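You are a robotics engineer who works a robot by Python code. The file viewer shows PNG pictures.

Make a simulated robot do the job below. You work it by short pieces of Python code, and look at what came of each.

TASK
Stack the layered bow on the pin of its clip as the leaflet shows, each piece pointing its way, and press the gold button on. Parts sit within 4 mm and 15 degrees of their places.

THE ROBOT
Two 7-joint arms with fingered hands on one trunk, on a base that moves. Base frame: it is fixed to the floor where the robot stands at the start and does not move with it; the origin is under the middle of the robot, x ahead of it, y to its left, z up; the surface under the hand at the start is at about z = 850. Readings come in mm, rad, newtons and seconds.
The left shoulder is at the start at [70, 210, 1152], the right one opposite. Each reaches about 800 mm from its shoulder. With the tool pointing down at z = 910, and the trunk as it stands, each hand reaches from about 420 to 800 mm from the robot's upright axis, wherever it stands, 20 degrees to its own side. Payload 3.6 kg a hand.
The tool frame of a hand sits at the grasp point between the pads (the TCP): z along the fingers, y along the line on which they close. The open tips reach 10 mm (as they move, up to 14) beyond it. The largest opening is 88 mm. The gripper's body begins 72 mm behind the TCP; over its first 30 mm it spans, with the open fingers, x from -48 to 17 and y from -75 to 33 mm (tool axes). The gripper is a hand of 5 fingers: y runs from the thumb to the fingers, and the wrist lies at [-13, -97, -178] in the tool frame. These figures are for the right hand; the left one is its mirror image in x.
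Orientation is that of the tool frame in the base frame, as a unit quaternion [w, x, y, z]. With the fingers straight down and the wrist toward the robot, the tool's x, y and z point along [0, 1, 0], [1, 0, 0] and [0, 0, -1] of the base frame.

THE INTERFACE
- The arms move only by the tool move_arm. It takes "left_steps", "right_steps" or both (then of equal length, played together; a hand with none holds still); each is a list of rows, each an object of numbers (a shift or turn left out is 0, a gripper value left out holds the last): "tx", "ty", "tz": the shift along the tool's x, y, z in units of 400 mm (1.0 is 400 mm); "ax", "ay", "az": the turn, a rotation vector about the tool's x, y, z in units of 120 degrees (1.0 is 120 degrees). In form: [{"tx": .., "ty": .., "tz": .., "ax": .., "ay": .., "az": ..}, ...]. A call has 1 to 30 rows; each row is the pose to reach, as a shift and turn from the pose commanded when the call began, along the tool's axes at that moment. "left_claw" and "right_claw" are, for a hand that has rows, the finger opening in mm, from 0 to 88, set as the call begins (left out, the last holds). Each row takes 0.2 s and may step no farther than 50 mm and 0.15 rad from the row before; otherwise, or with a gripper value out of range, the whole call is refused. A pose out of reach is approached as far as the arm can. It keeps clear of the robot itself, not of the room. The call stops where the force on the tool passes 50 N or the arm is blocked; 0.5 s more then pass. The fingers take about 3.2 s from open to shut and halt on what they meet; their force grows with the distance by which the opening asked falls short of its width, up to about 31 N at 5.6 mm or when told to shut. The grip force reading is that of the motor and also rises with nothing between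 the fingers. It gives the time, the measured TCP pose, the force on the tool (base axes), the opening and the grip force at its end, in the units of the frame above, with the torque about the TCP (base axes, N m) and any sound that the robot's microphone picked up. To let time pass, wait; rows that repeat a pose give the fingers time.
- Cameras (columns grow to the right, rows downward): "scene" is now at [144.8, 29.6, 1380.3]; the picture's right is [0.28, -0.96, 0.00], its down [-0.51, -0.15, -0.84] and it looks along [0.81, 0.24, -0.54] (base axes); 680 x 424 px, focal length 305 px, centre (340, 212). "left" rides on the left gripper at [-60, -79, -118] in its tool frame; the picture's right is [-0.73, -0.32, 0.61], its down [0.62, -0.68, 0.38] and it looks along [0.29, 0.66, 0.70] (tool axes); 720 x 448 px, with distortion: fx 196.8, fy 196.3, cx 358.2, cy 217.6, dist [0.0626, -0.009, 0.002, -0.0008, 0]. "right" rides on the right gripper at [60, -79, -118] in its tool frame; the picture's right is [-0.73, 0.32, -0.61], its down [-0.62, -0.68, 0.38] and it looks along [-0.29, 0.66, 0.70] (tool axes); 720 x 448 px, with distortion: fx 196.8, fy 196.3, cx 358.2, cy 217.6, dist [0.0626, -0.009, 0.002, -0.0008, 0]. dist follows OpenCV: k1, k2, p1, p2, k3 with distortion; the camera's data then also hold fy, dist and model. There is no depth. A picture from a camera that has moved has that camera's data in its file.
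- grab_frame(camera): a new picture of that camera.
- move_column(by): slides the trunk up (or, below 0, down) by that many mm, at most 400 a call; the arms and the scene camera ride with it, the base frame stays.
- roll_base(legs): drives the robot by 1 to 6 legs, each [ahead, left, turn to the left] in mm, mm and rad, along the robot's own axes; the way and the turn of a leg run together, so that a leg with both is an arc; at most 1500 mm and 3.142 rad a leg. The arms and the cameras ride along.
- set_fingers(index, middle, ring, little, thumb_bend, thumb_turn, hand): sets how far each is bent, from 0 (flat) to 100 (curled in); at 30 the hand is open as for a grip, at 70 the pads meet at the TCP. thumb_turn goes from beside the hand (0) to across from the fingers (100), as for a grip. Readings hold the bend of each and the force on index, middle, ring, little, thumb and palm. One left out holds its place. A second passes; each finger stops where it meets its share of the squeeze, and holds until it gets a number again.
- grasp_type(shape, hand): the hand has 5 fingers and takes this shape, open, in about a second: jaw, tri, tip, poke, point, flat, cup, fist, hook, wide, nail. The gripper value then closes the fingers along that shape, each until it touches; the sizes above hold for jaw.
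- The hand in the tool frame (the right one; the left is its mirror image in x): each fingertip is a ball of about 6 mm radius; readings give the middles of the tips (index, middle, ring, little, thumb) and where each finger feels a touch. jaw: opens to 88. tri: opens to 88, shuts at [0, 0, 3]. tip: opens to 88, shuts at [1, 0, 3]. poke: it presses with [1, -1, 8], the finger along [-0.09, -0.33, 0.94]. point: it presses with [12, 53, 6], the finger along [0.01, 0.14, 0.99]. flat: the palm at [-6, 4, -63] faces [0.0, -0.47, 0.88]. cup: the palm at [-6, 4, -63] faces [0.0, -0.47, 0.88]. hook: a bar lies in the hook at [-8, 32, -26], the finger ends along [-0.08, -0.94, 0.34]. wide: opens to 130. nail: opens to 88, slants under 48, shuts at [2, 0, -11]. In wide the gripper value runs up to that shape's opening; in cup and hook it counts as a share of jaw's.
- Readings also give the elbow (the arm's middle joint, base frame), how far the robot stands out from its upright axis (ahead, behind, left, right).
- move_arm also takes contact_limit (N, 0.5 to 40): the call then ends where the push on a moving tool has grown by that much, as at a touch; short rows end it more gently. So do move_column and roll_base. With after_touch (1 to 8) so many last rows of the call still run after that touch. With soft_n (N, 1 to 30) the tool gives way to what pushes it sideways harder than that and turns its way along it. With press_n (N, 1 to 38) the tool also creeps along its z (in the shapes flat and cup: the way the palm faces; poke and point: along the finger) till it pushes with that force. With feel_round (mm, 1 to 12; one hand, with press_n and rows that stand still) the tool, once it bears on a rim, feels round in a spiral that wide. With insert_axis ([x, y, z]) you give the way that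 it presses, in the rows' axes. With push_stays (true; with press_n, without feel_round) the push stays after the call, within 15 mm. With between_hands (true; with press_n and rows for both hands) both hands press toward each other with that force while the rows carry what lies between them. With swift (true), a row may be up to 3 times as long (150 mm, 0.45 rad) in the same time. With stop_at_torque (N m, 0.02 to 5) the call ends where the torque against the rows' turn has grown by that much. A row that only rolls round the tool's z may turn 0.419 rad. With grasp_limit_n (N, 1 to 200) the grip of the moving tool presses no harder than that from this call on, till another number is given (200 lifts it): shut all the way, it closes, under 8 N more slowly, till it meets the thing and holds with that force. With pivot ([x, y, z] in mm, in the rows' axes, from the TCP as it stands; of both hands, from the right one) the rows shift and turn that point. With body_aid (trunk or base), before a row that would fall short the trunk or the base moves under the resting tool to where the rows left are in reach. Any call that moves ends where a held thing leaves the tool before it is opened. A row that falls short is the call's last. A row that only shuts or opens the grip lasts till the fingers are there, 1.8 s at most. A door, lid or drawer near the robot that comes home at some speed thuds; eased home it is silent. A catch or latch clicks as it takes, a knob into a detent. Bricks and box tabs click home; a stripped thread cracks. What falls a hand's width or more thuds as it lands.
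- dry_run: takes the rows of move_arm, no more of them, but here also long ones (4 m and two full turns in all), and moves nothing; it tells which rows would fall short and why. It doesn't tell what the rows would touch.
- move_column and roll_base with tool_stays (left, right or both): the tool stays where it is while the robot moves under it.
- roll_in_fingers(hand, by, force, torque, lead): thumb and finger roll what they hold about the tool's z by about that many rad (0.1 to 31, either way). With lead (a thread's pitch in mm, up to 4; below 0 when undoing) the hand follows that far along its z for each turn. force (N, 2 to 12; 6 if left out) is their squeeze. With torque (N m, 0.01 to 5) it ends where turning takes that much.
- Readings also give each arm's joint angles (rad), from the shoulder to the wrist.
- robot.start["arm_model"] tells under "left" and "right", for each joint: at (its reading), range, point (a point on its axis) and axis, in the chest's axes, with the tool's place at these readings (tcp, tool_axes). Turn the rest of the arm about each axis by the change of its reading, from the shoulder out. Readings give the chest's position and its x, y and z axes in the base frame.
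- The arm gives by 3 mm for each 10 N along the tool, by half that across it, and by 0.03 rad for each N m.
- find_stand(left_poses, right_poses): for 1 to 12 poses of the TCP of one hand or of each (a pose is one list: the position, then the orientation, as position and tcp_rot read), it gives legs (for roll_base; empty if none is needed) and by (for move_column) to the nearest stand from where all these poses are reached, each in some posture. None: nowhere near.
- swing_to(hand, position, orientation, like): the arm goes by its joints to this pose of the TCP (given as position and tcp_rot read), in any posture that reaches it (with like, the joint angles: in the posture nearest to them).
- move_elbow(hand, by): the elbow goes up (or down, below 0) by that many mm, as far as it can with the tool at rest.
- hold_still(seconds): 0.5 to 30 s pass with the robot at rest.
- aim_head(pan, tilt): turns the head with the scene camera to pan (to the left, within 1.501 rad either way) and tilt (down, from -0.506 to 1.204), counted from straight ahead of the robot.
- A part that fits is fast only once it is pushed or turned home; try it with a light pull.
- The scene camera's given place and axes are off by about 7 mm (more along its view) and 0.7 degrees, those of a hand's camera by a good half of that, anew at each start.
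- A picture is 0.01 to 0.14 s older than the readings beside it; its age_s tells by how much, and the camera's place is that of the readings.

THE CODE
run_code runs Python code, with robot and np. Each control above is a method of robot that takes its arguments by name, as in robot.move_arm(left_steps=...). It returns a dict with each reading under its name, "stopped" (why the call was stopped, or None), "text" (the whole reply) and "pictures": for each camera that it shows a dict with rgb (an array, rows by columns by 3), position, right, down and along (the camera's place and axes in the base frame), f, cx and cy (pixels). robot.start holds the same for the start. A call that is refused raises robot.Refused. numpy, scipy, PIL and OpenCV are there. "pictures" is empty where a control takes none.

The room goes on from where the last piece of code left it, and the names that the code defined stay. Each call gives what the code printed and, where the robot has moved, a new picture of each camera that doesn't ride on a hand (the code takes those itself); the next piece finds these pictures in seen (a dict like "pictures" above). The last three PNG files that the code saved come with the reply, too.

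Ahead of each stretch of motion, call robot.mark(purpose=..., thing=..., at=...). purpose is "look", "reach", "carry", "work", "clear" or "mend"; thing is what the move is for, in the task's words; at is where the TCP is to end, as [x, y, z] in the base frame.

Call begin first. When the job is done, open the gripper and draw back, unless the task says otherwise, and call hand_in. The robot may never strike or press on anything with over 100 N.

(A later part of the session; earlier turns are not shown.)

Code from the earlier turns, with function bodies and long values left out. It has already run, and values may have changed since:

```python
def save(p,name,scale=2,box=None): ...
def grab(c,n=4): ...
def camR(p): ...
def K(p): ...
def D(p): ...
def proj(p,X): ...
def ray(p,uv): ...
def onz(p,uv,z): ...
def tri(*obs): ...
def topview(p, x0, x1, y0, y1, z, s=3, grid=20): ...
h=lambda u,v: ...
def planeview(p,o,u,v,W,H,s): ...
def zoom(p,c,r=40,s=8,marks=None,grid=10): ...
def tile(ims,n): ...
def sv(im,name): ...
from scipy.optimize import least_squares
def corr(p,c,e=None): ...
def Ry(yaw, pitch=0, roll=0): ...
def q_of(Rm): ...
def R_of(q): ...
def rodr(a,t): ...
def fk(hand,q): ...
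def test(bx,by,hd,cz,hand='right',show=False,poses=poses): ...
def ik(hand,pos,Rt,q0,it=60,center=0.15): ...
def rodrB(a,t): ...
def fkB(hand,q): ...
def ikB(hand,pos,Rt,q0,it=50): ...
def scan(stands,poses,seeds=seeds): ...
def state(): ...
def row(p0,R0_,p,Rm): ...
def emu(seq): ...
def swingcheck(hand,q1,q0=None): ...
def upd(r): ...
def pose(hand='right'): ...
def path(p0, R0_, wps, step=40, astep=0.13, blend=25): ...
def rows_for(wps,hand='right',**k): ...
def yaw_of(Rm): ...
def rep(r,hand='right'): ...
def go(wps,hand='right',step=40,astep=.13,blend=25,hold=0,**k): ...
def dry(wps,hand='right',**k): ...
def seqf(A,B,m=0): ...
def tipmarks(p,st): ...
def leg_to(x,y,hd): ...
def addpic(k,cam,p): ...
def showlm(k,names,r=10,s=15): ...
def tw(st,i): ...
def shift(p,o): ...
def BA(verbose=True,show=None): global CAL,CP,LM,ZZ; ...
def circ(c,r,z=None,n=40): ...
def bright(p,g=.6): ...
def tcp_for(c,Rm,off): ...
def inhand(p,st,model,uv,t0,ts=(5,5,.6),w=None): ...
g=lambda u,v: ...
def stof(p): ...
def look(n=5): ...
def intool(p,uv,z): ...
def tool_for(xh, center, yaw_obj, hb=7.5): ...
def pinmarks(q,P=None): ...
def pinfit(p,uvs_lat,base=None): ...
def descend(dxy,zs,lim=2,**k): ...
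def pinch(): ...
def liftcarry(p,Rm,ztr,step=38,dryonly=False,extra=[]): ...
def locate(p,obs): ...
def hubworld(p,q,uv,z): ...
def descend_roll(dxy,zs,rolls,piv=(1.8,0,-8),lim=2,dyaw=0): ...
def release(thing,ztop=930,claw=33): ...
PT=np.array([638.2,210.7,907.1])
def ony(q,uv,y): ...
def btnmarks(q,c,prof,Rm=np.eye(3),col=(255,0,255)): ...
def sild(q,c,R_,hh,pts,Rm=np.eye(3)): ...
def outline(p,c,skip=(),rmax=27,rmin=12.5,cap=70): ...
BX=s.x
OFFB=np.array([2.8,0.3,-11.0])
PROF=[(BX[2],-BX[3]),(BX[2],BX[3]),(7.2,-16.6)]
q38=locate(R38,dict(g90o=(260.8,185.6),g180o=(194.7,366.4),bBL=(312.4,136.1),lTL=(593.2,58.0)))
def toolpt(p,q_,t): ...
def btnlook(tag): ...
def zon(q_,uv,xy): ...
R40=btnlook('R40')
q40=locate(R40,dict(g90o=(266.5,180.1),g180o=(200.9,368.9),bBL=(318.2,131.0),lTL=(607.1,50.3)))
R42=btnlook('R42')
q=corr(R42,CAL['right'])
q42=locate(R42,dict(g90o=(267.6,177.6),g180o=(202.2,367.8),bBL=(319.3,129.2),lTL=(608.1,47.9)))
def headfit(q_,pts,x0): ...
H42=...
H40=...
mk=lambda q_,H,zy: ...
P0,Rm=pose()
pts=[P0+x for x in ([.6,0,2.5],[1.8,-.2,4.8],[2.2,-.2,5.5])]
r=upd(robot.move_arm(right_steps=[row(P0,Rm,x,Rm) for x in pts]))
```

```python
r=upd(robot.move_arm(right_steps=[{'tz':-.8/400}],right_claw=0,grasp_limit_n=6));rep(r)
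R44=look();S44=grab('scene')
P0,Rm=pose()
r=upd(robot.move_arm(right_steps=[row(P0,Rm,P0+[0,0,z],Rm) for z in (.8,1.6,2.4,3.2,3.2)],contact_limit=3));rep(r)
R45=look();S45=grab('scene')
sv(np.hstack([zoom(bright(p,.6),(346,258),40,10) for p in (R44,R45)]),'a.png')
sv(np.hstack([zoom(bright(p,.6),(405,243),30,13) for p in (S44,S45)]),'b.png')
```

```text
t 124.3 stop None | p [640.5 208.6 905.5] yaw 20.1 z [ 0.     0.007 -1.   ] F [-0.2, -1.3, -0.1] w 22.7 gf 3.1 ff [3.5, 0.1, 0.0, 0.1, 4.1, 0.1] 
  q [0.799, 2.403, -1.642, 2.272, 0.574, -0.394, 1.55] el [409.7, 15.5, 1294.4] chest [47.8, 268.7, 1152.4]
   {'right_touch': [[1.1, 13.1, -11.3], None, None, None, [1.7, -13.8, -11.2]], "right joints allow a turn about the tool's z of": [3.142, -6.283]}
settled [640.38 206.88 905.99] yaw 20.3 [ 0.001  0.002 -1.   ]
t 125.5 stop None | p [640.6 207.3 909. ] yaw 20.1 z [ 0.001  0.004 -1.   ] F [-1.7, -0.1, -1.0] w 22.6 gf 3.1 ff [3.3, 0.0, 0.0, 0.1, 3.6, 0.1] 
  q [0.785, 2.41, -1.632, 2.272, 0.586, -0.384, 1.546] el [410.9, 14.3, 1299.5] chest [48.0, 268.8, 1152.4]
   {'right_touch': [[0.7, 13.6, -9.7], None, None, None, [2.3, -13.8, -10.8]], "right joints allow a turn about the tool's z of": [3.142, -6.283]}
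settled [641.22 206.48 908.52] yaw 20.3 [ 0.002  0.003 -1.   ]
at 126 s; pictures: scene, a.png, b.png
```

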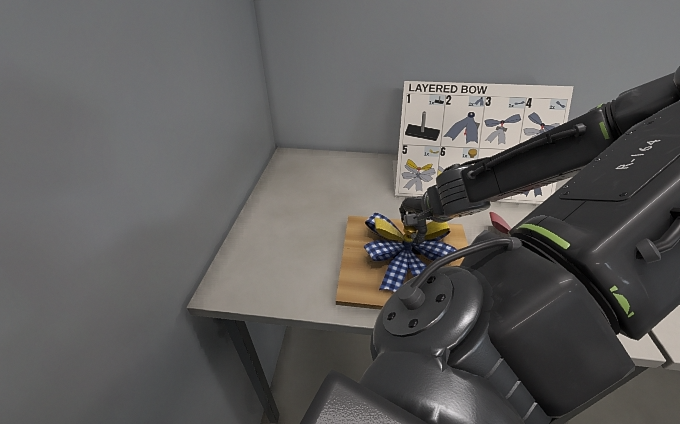

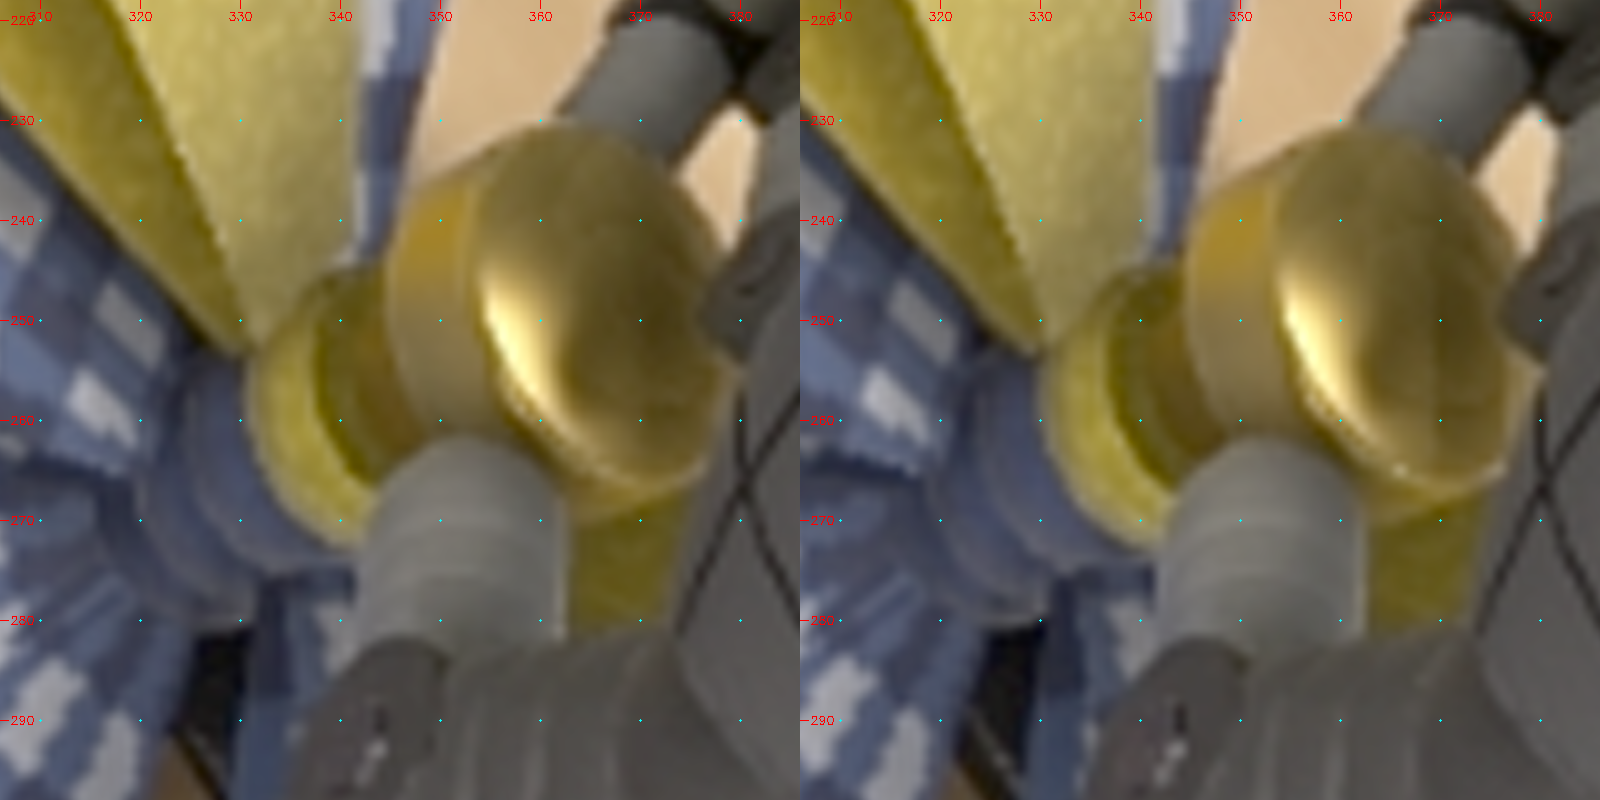

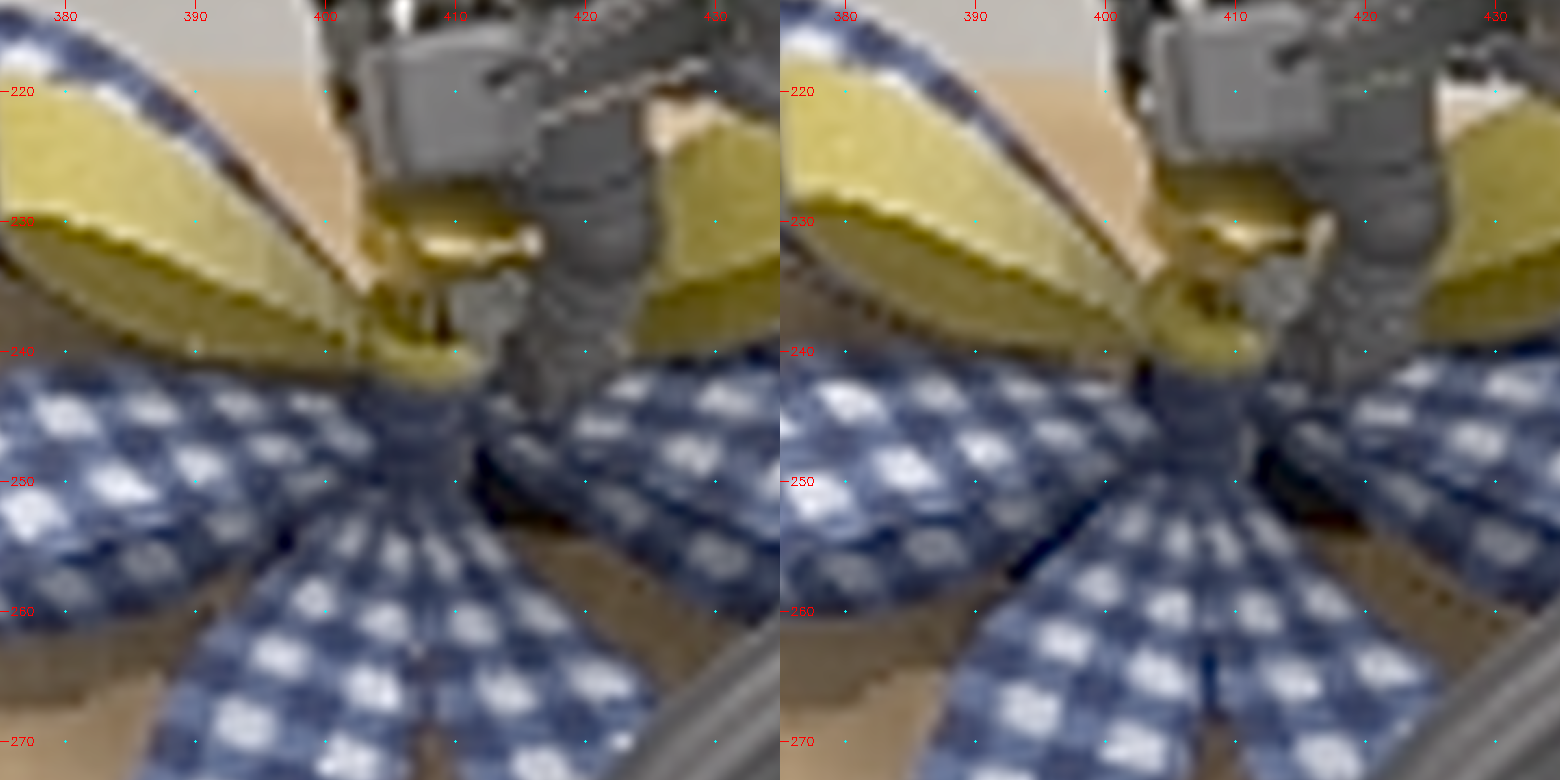

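```python
r=descend([-1.0,0.2],[1,2,2.8,3.4],lim=3)
P0,Rm=pose()
robot.mark(purpose='clear',thing='gold button',at=(P0+[0,0,62]).tolist())
rows=[row(P0,Rm,P0+[0,0,z],Rm) for z in (0,0.5,3,9,20,36,52,62)]
print(robot.dry_run(right_steps=rows)['text'].split('\n')[0])
r=upd(robot.move_arm(right_steps=rows,right_claw=44));rep(r)
R46=look();q=corr(R46,CAL['right']);save(bright(R46,.8),'a.png')
addpic('R46','right',R46);sv(tile(showlm('R46',['g90o','g180o','bBL','lTL','bFL'],10,16),5),'c.png')
sv(zoom(bright(R46,.7),proj(q,[638,211,895])[0],30,14),'b.png')
```

```text
t 126.8 stop None | p [638.8 207.9 905.8] yaw 20.4 z [ 0.001  0.002 -1.   ] F [-0.4, -0.6, -0.1] w 22.6 gf 3.3 ff [3.2, 0.1, 0.0, 0.1, 3.7, 0.0] 
  q [0.801, 2.403, -1.644, 2.276, 0.572, -0.396, 1.55] el [413.9, 15.7, 1293.7] chest [47.9, 268.7, 1152.4]
   {'right_touch': [[0.8, 13.6, -10.0], None, None, None, [1.6, -13.4, -10.7]], "right joints allow a turn about the tool's z of": [3.142, -6.283]}
every row is in reach
t 130.7 stop None | p [637.6 208.8 967.9] yaw 19.9 z [ 0.004  0.009 -1.   ] F [0.5, 0.1, -0.6] w 42.5 gf 0.0 ff [0.0, 0.1, 0.0, 0.1, 0.0, 0.0] 
  q [0.775, 2.559, -1.478, 2.313, 1.051, -0.382, 1.164] el [375.9, 16.3, 1323.9] chest [46.4, 268.9, 1151.8]
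   {"right joints allow a turn about the tool's z of": [3.142, 0.0]}
settled [638.19 208.66 966.77] yaw 20.1 [ 0.004  0.009 -1.   ]
R46 g90o [249.6 209.3]
R46 g180o [192.5 362.6]
R46 bBL [298. 160.]
R46 lTL [541.7  91.4]
R46 bFL [-84.7 242.2]
at 131 s; pictures: scene, a.png, c.png, b.png
```

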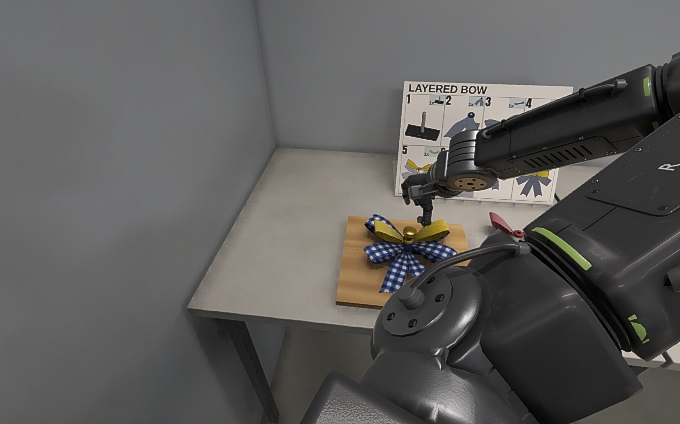

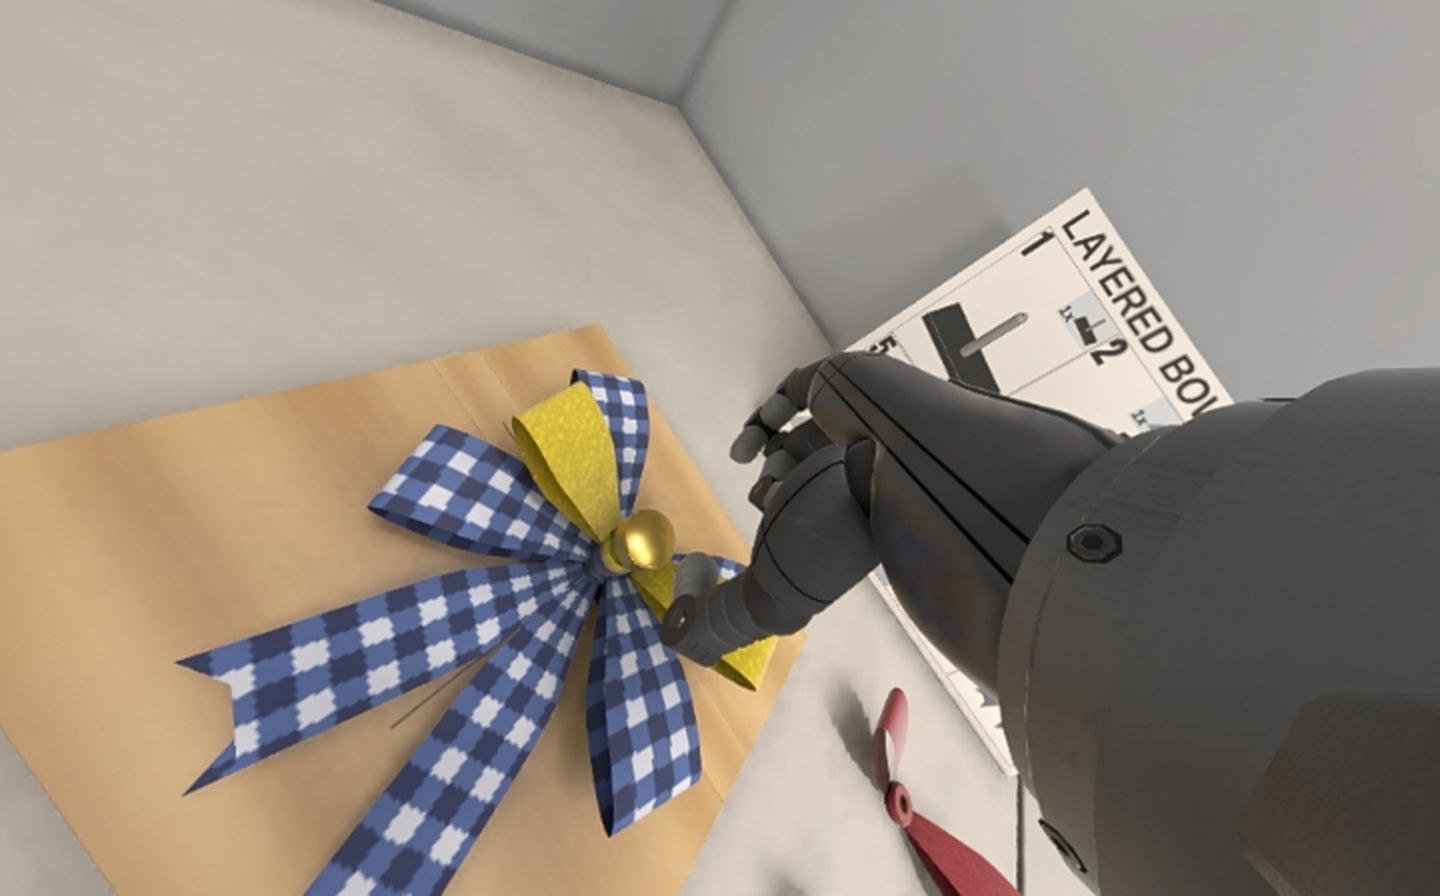

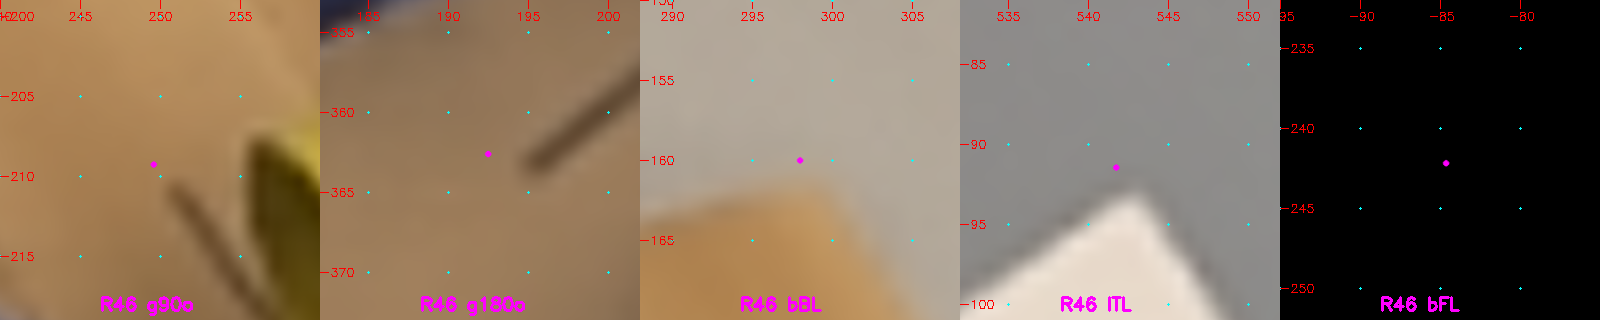

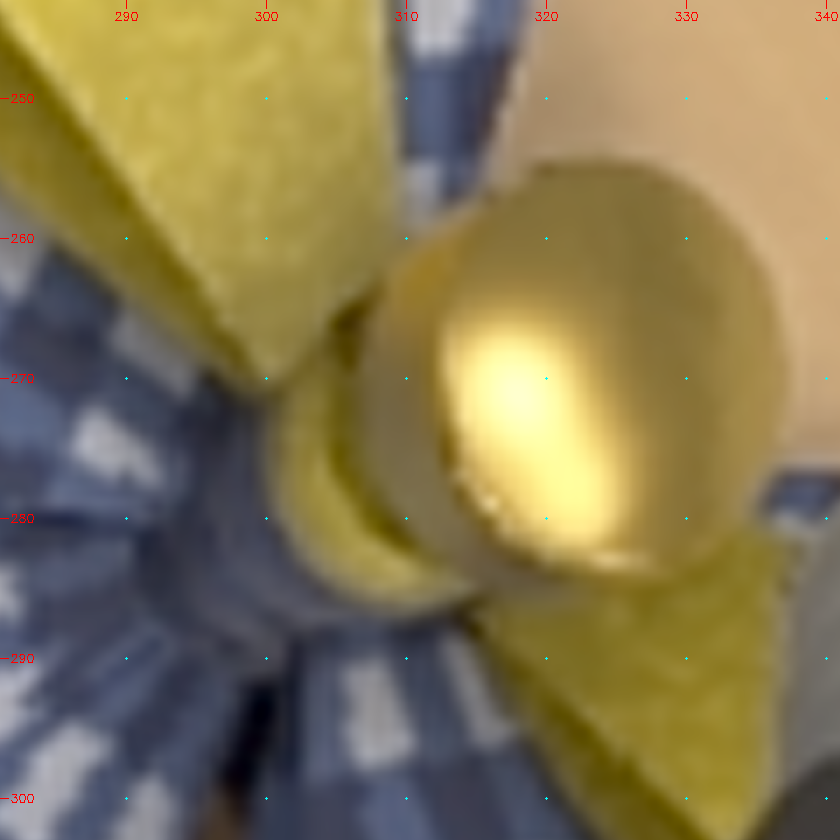

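```python
q46=locate(R46,dict(g90o=(250.6,210.6),g180o=(194.8,363.8),bBL=(299.4,161.4),lTL=(543.2,92.7)))
H46=headfit(q46,[(324,254.3),(332,257.5),(337.3,269),(333,281),(322,285.5),(309,279.5),(306.6,271),(310,261)],[638,211,916])
az=lambda a,b:round(float(np.degrees(np.arctan2(b[1]-a[1],b[0]-a[0]))),1)
print('yellow',az(onz(q46,h(754,691),935),onz(q46,h(513,416),935)),'want 87.4')
print('blue2',az(onz(q46,h(610,836),901),onz(q46,h(575,370),901)),'want 57.4')
a=onz(q46,h(368,508),892);b=onz(q46,h(438,424),892);print('blue1',az(PT,(a+b)/2),'want 117.4')
print('tails',az(PT,onz(q46,h(183,796),866))+10,az(PT,onz(q46,h(175,662),866))+26,'want 177.4')
sv(topview(q46,490,750,80,340,895,s=4),'a.png')
for tgt,yw in (([690,300,1030],20),([680,330,1020],30),([660,100,1010],45),([700,250,1030],25)):
    dry([(tgt,Ry(yw))],step=30)
```

```text
cam shift [0.14 2.03 0.89] [-0.12 -0.11 -0.04] res [[0.3, 0.0], [-0.1, -0.0], [-0.5, -0.3], [-0.4, -0.3]]
head [636.8 211.9 918.3] [-0.   0.1 -0.   0.2 -0.   0.1  0.   0.1]
yellow 95.5 want 87.4
blue2 58.0 want 57.4
blue1 120.3 want 117.4
tails 177.9 178.3 want 177.4
7 every row is in reach
7 every row is in reach
7 right hand would fall short: row 2, 3, 4, 5, 6, 7 (row 2: joint 2 at its end (1 is at the shoulder); short by 17.0 mm and 0.052 rad; another posture of the arm reaches the last pose; with body_aid the robot looks for a place from which the rows are in reach)
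6 every row is in reach
at 131 s; pictures: scene, a.png
```

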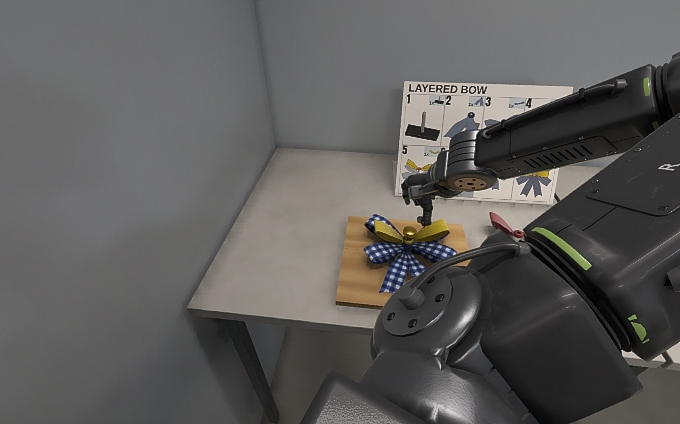

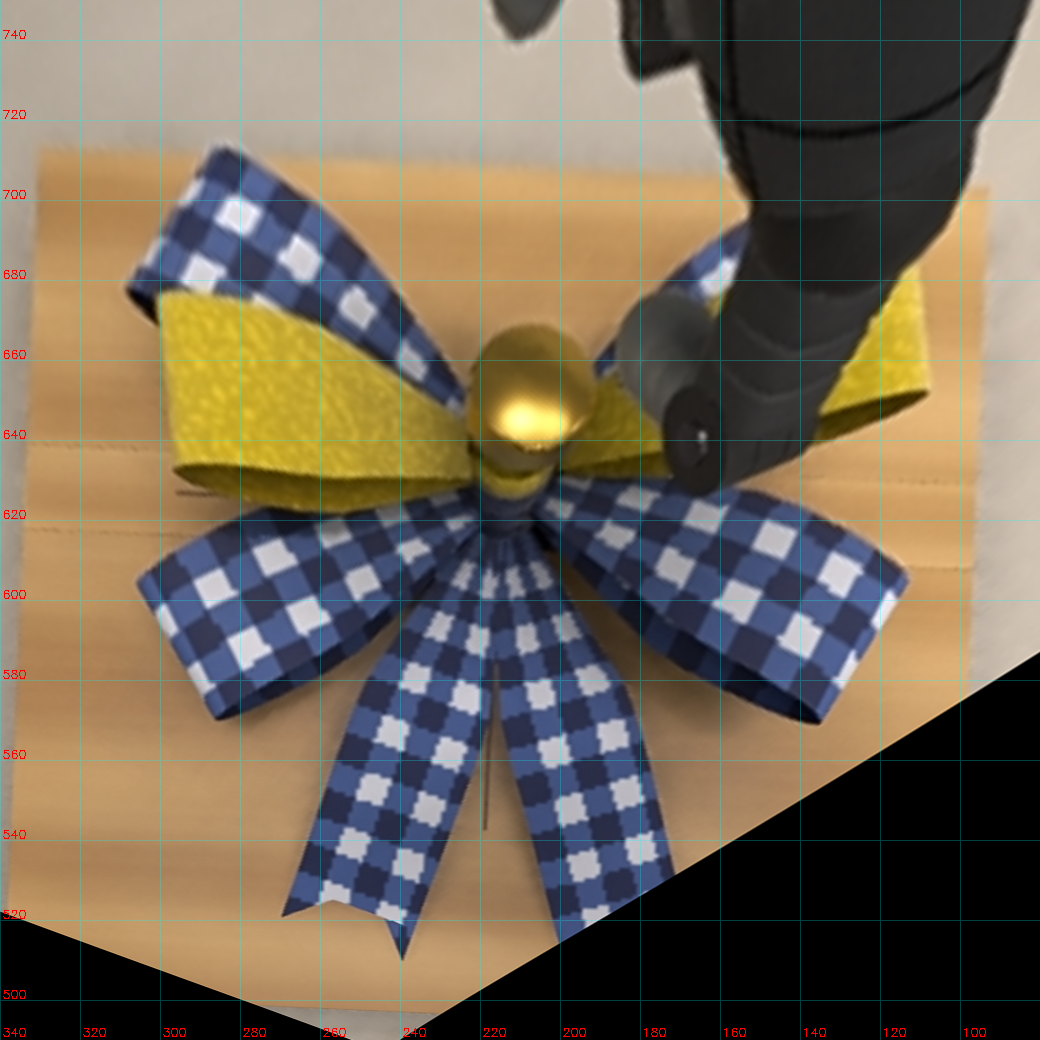

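```python
tgt=[700,255,1050]
dry([(tgt,Ry(25))],step=30)
robot.mark(purpose='clear',thing='layered bow',at=tgt)
r=go([(tgt,Ry(25))],step=28,right_claw=88)
R47=look();q=corr(R47,CAL['right']);save(bright(R47,.8),'a.png')
sv(topview(q,490,750,80,340,900,s=4),'b.png')
S47=grab('scene');sv(zoom(bright(S47,.8),(408,250),55,8,grid=0),'c.png')
```

```text
6 every row is in reach
t 132.6 stop None | p [ 700.1  255.4 1050.2] yaw 24.9 z [-0.002 -0.003 -1.   ] F [1.0, 0.1, 0.7] w 82.5 gf 0.1 ff [0.0, 0.1, 0.0, 0.0, 0.1, 0.0] 
  q [0.855, 2.423, -1.133, 2.047, 1.651, -0.703, 0.592] el [408.4, 14.7, 1301.3] chest [47.4, 269.9, 1151.3]
   {"right joints allow a turn about the tool's z of": [2.269, -1.396]}
settled [ 700.25  254.2  1048.33] yaw 25.0 [-0.002 -0.004 -1.   ]
at 133 s; pictures: scene, a.png, b.png, c.png
```

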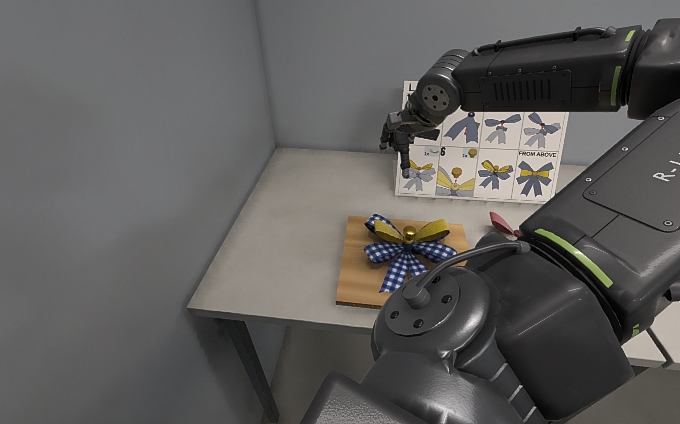

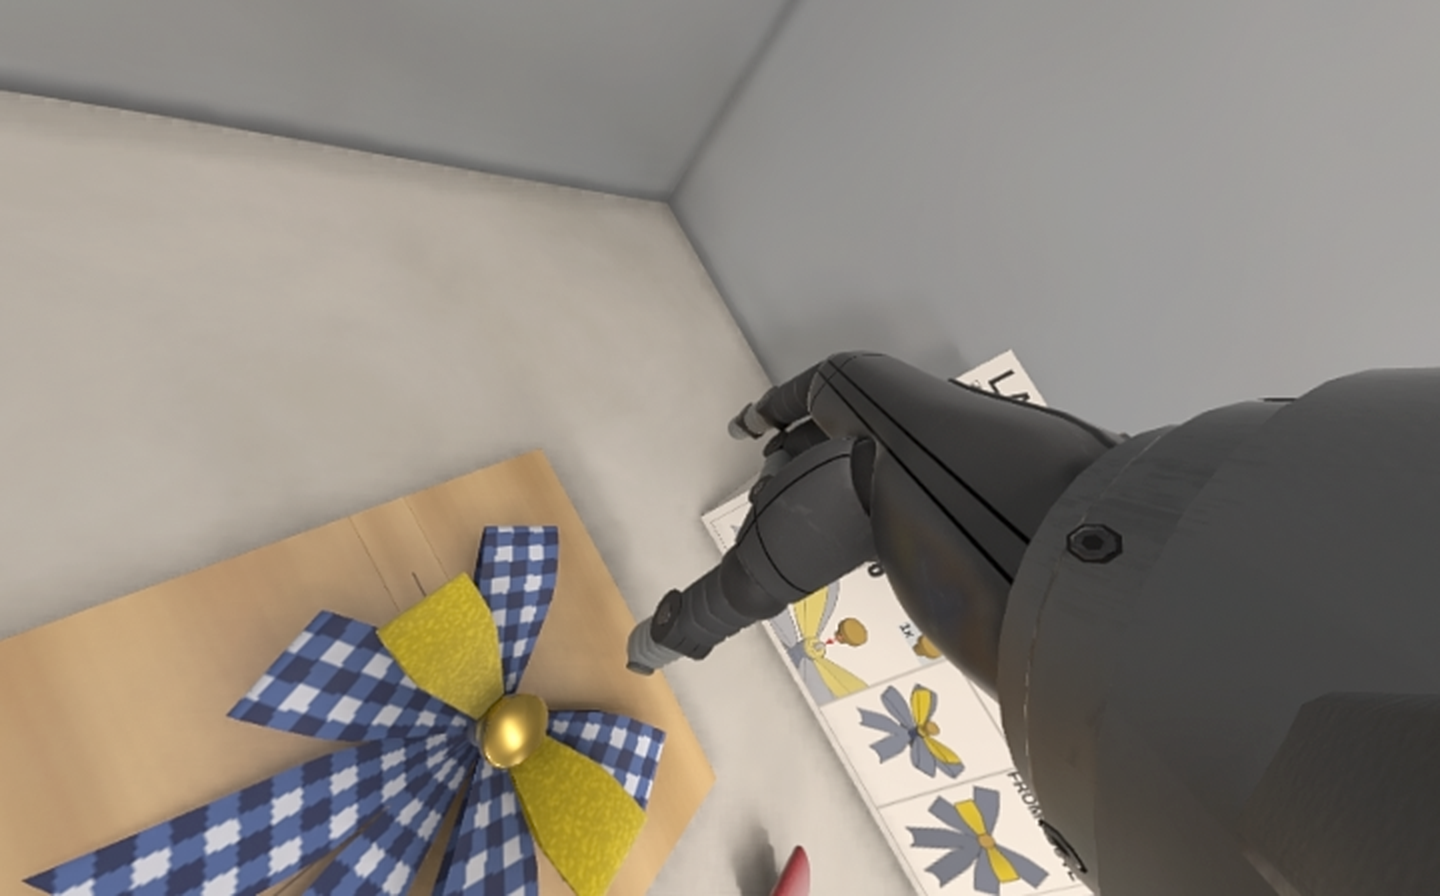

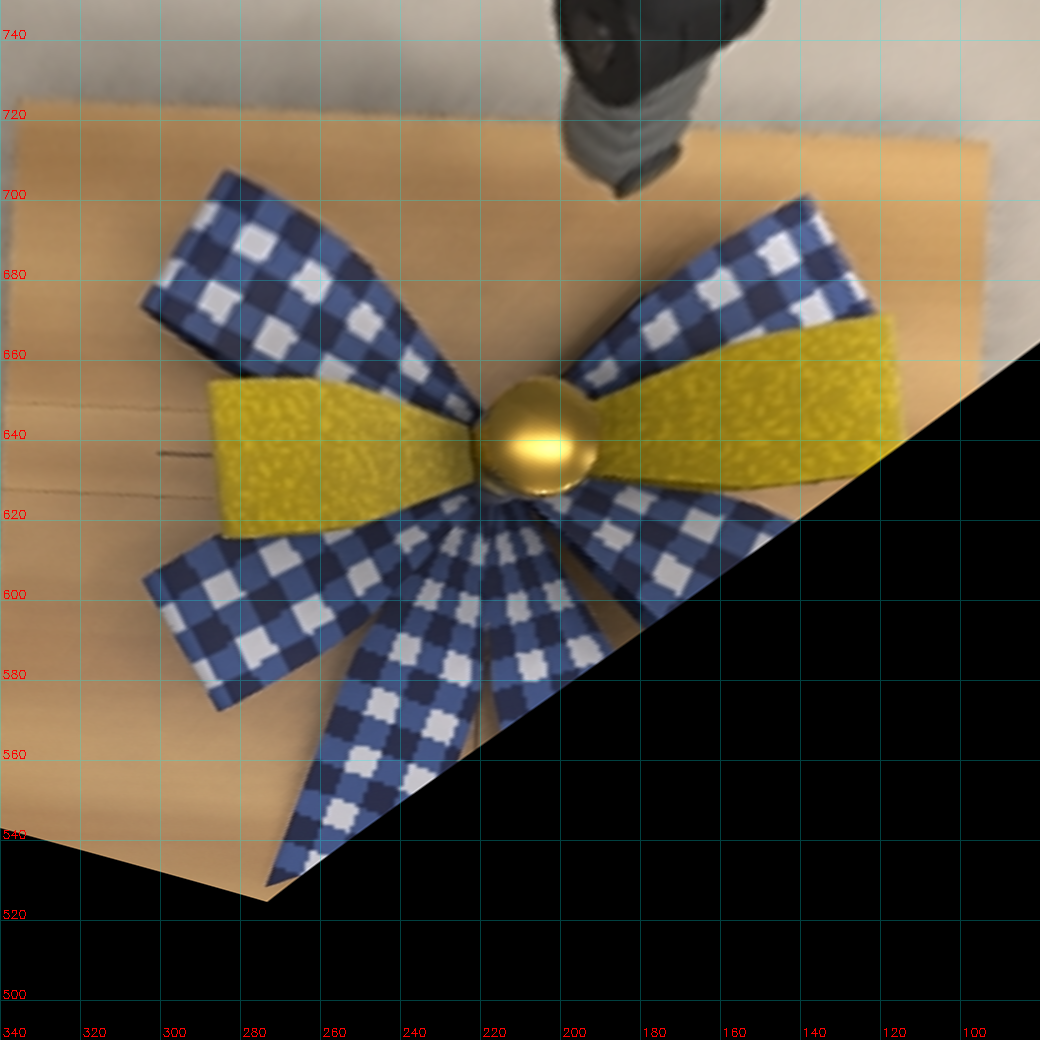

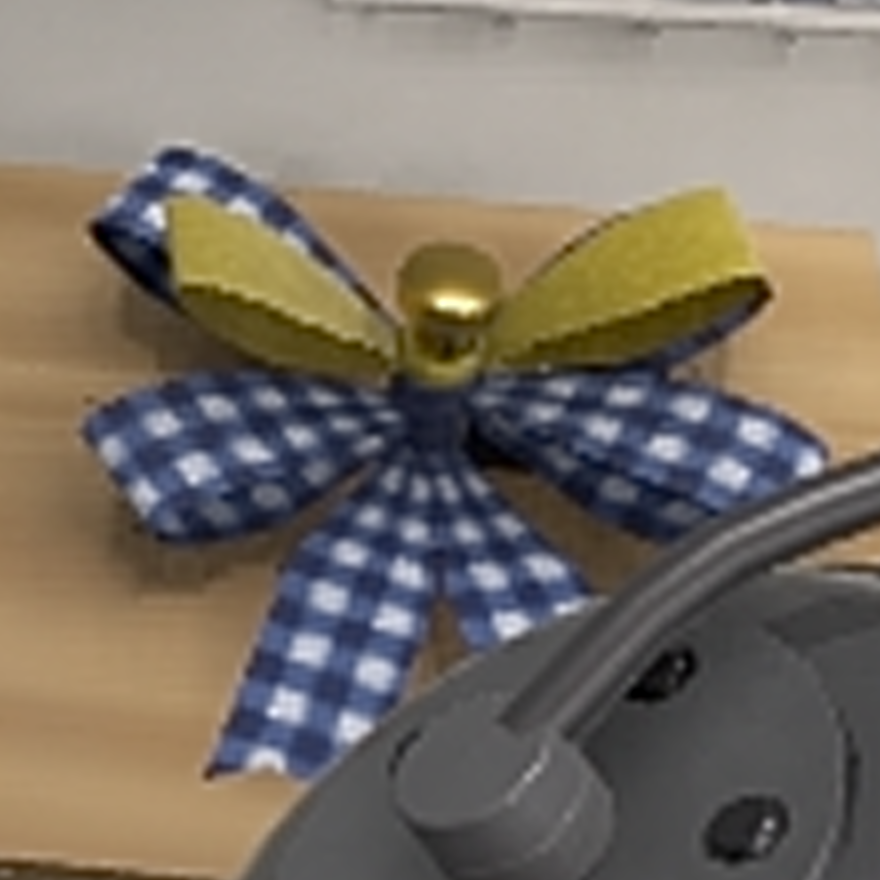

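Request:
hand_in()

```text
Handed in.
```

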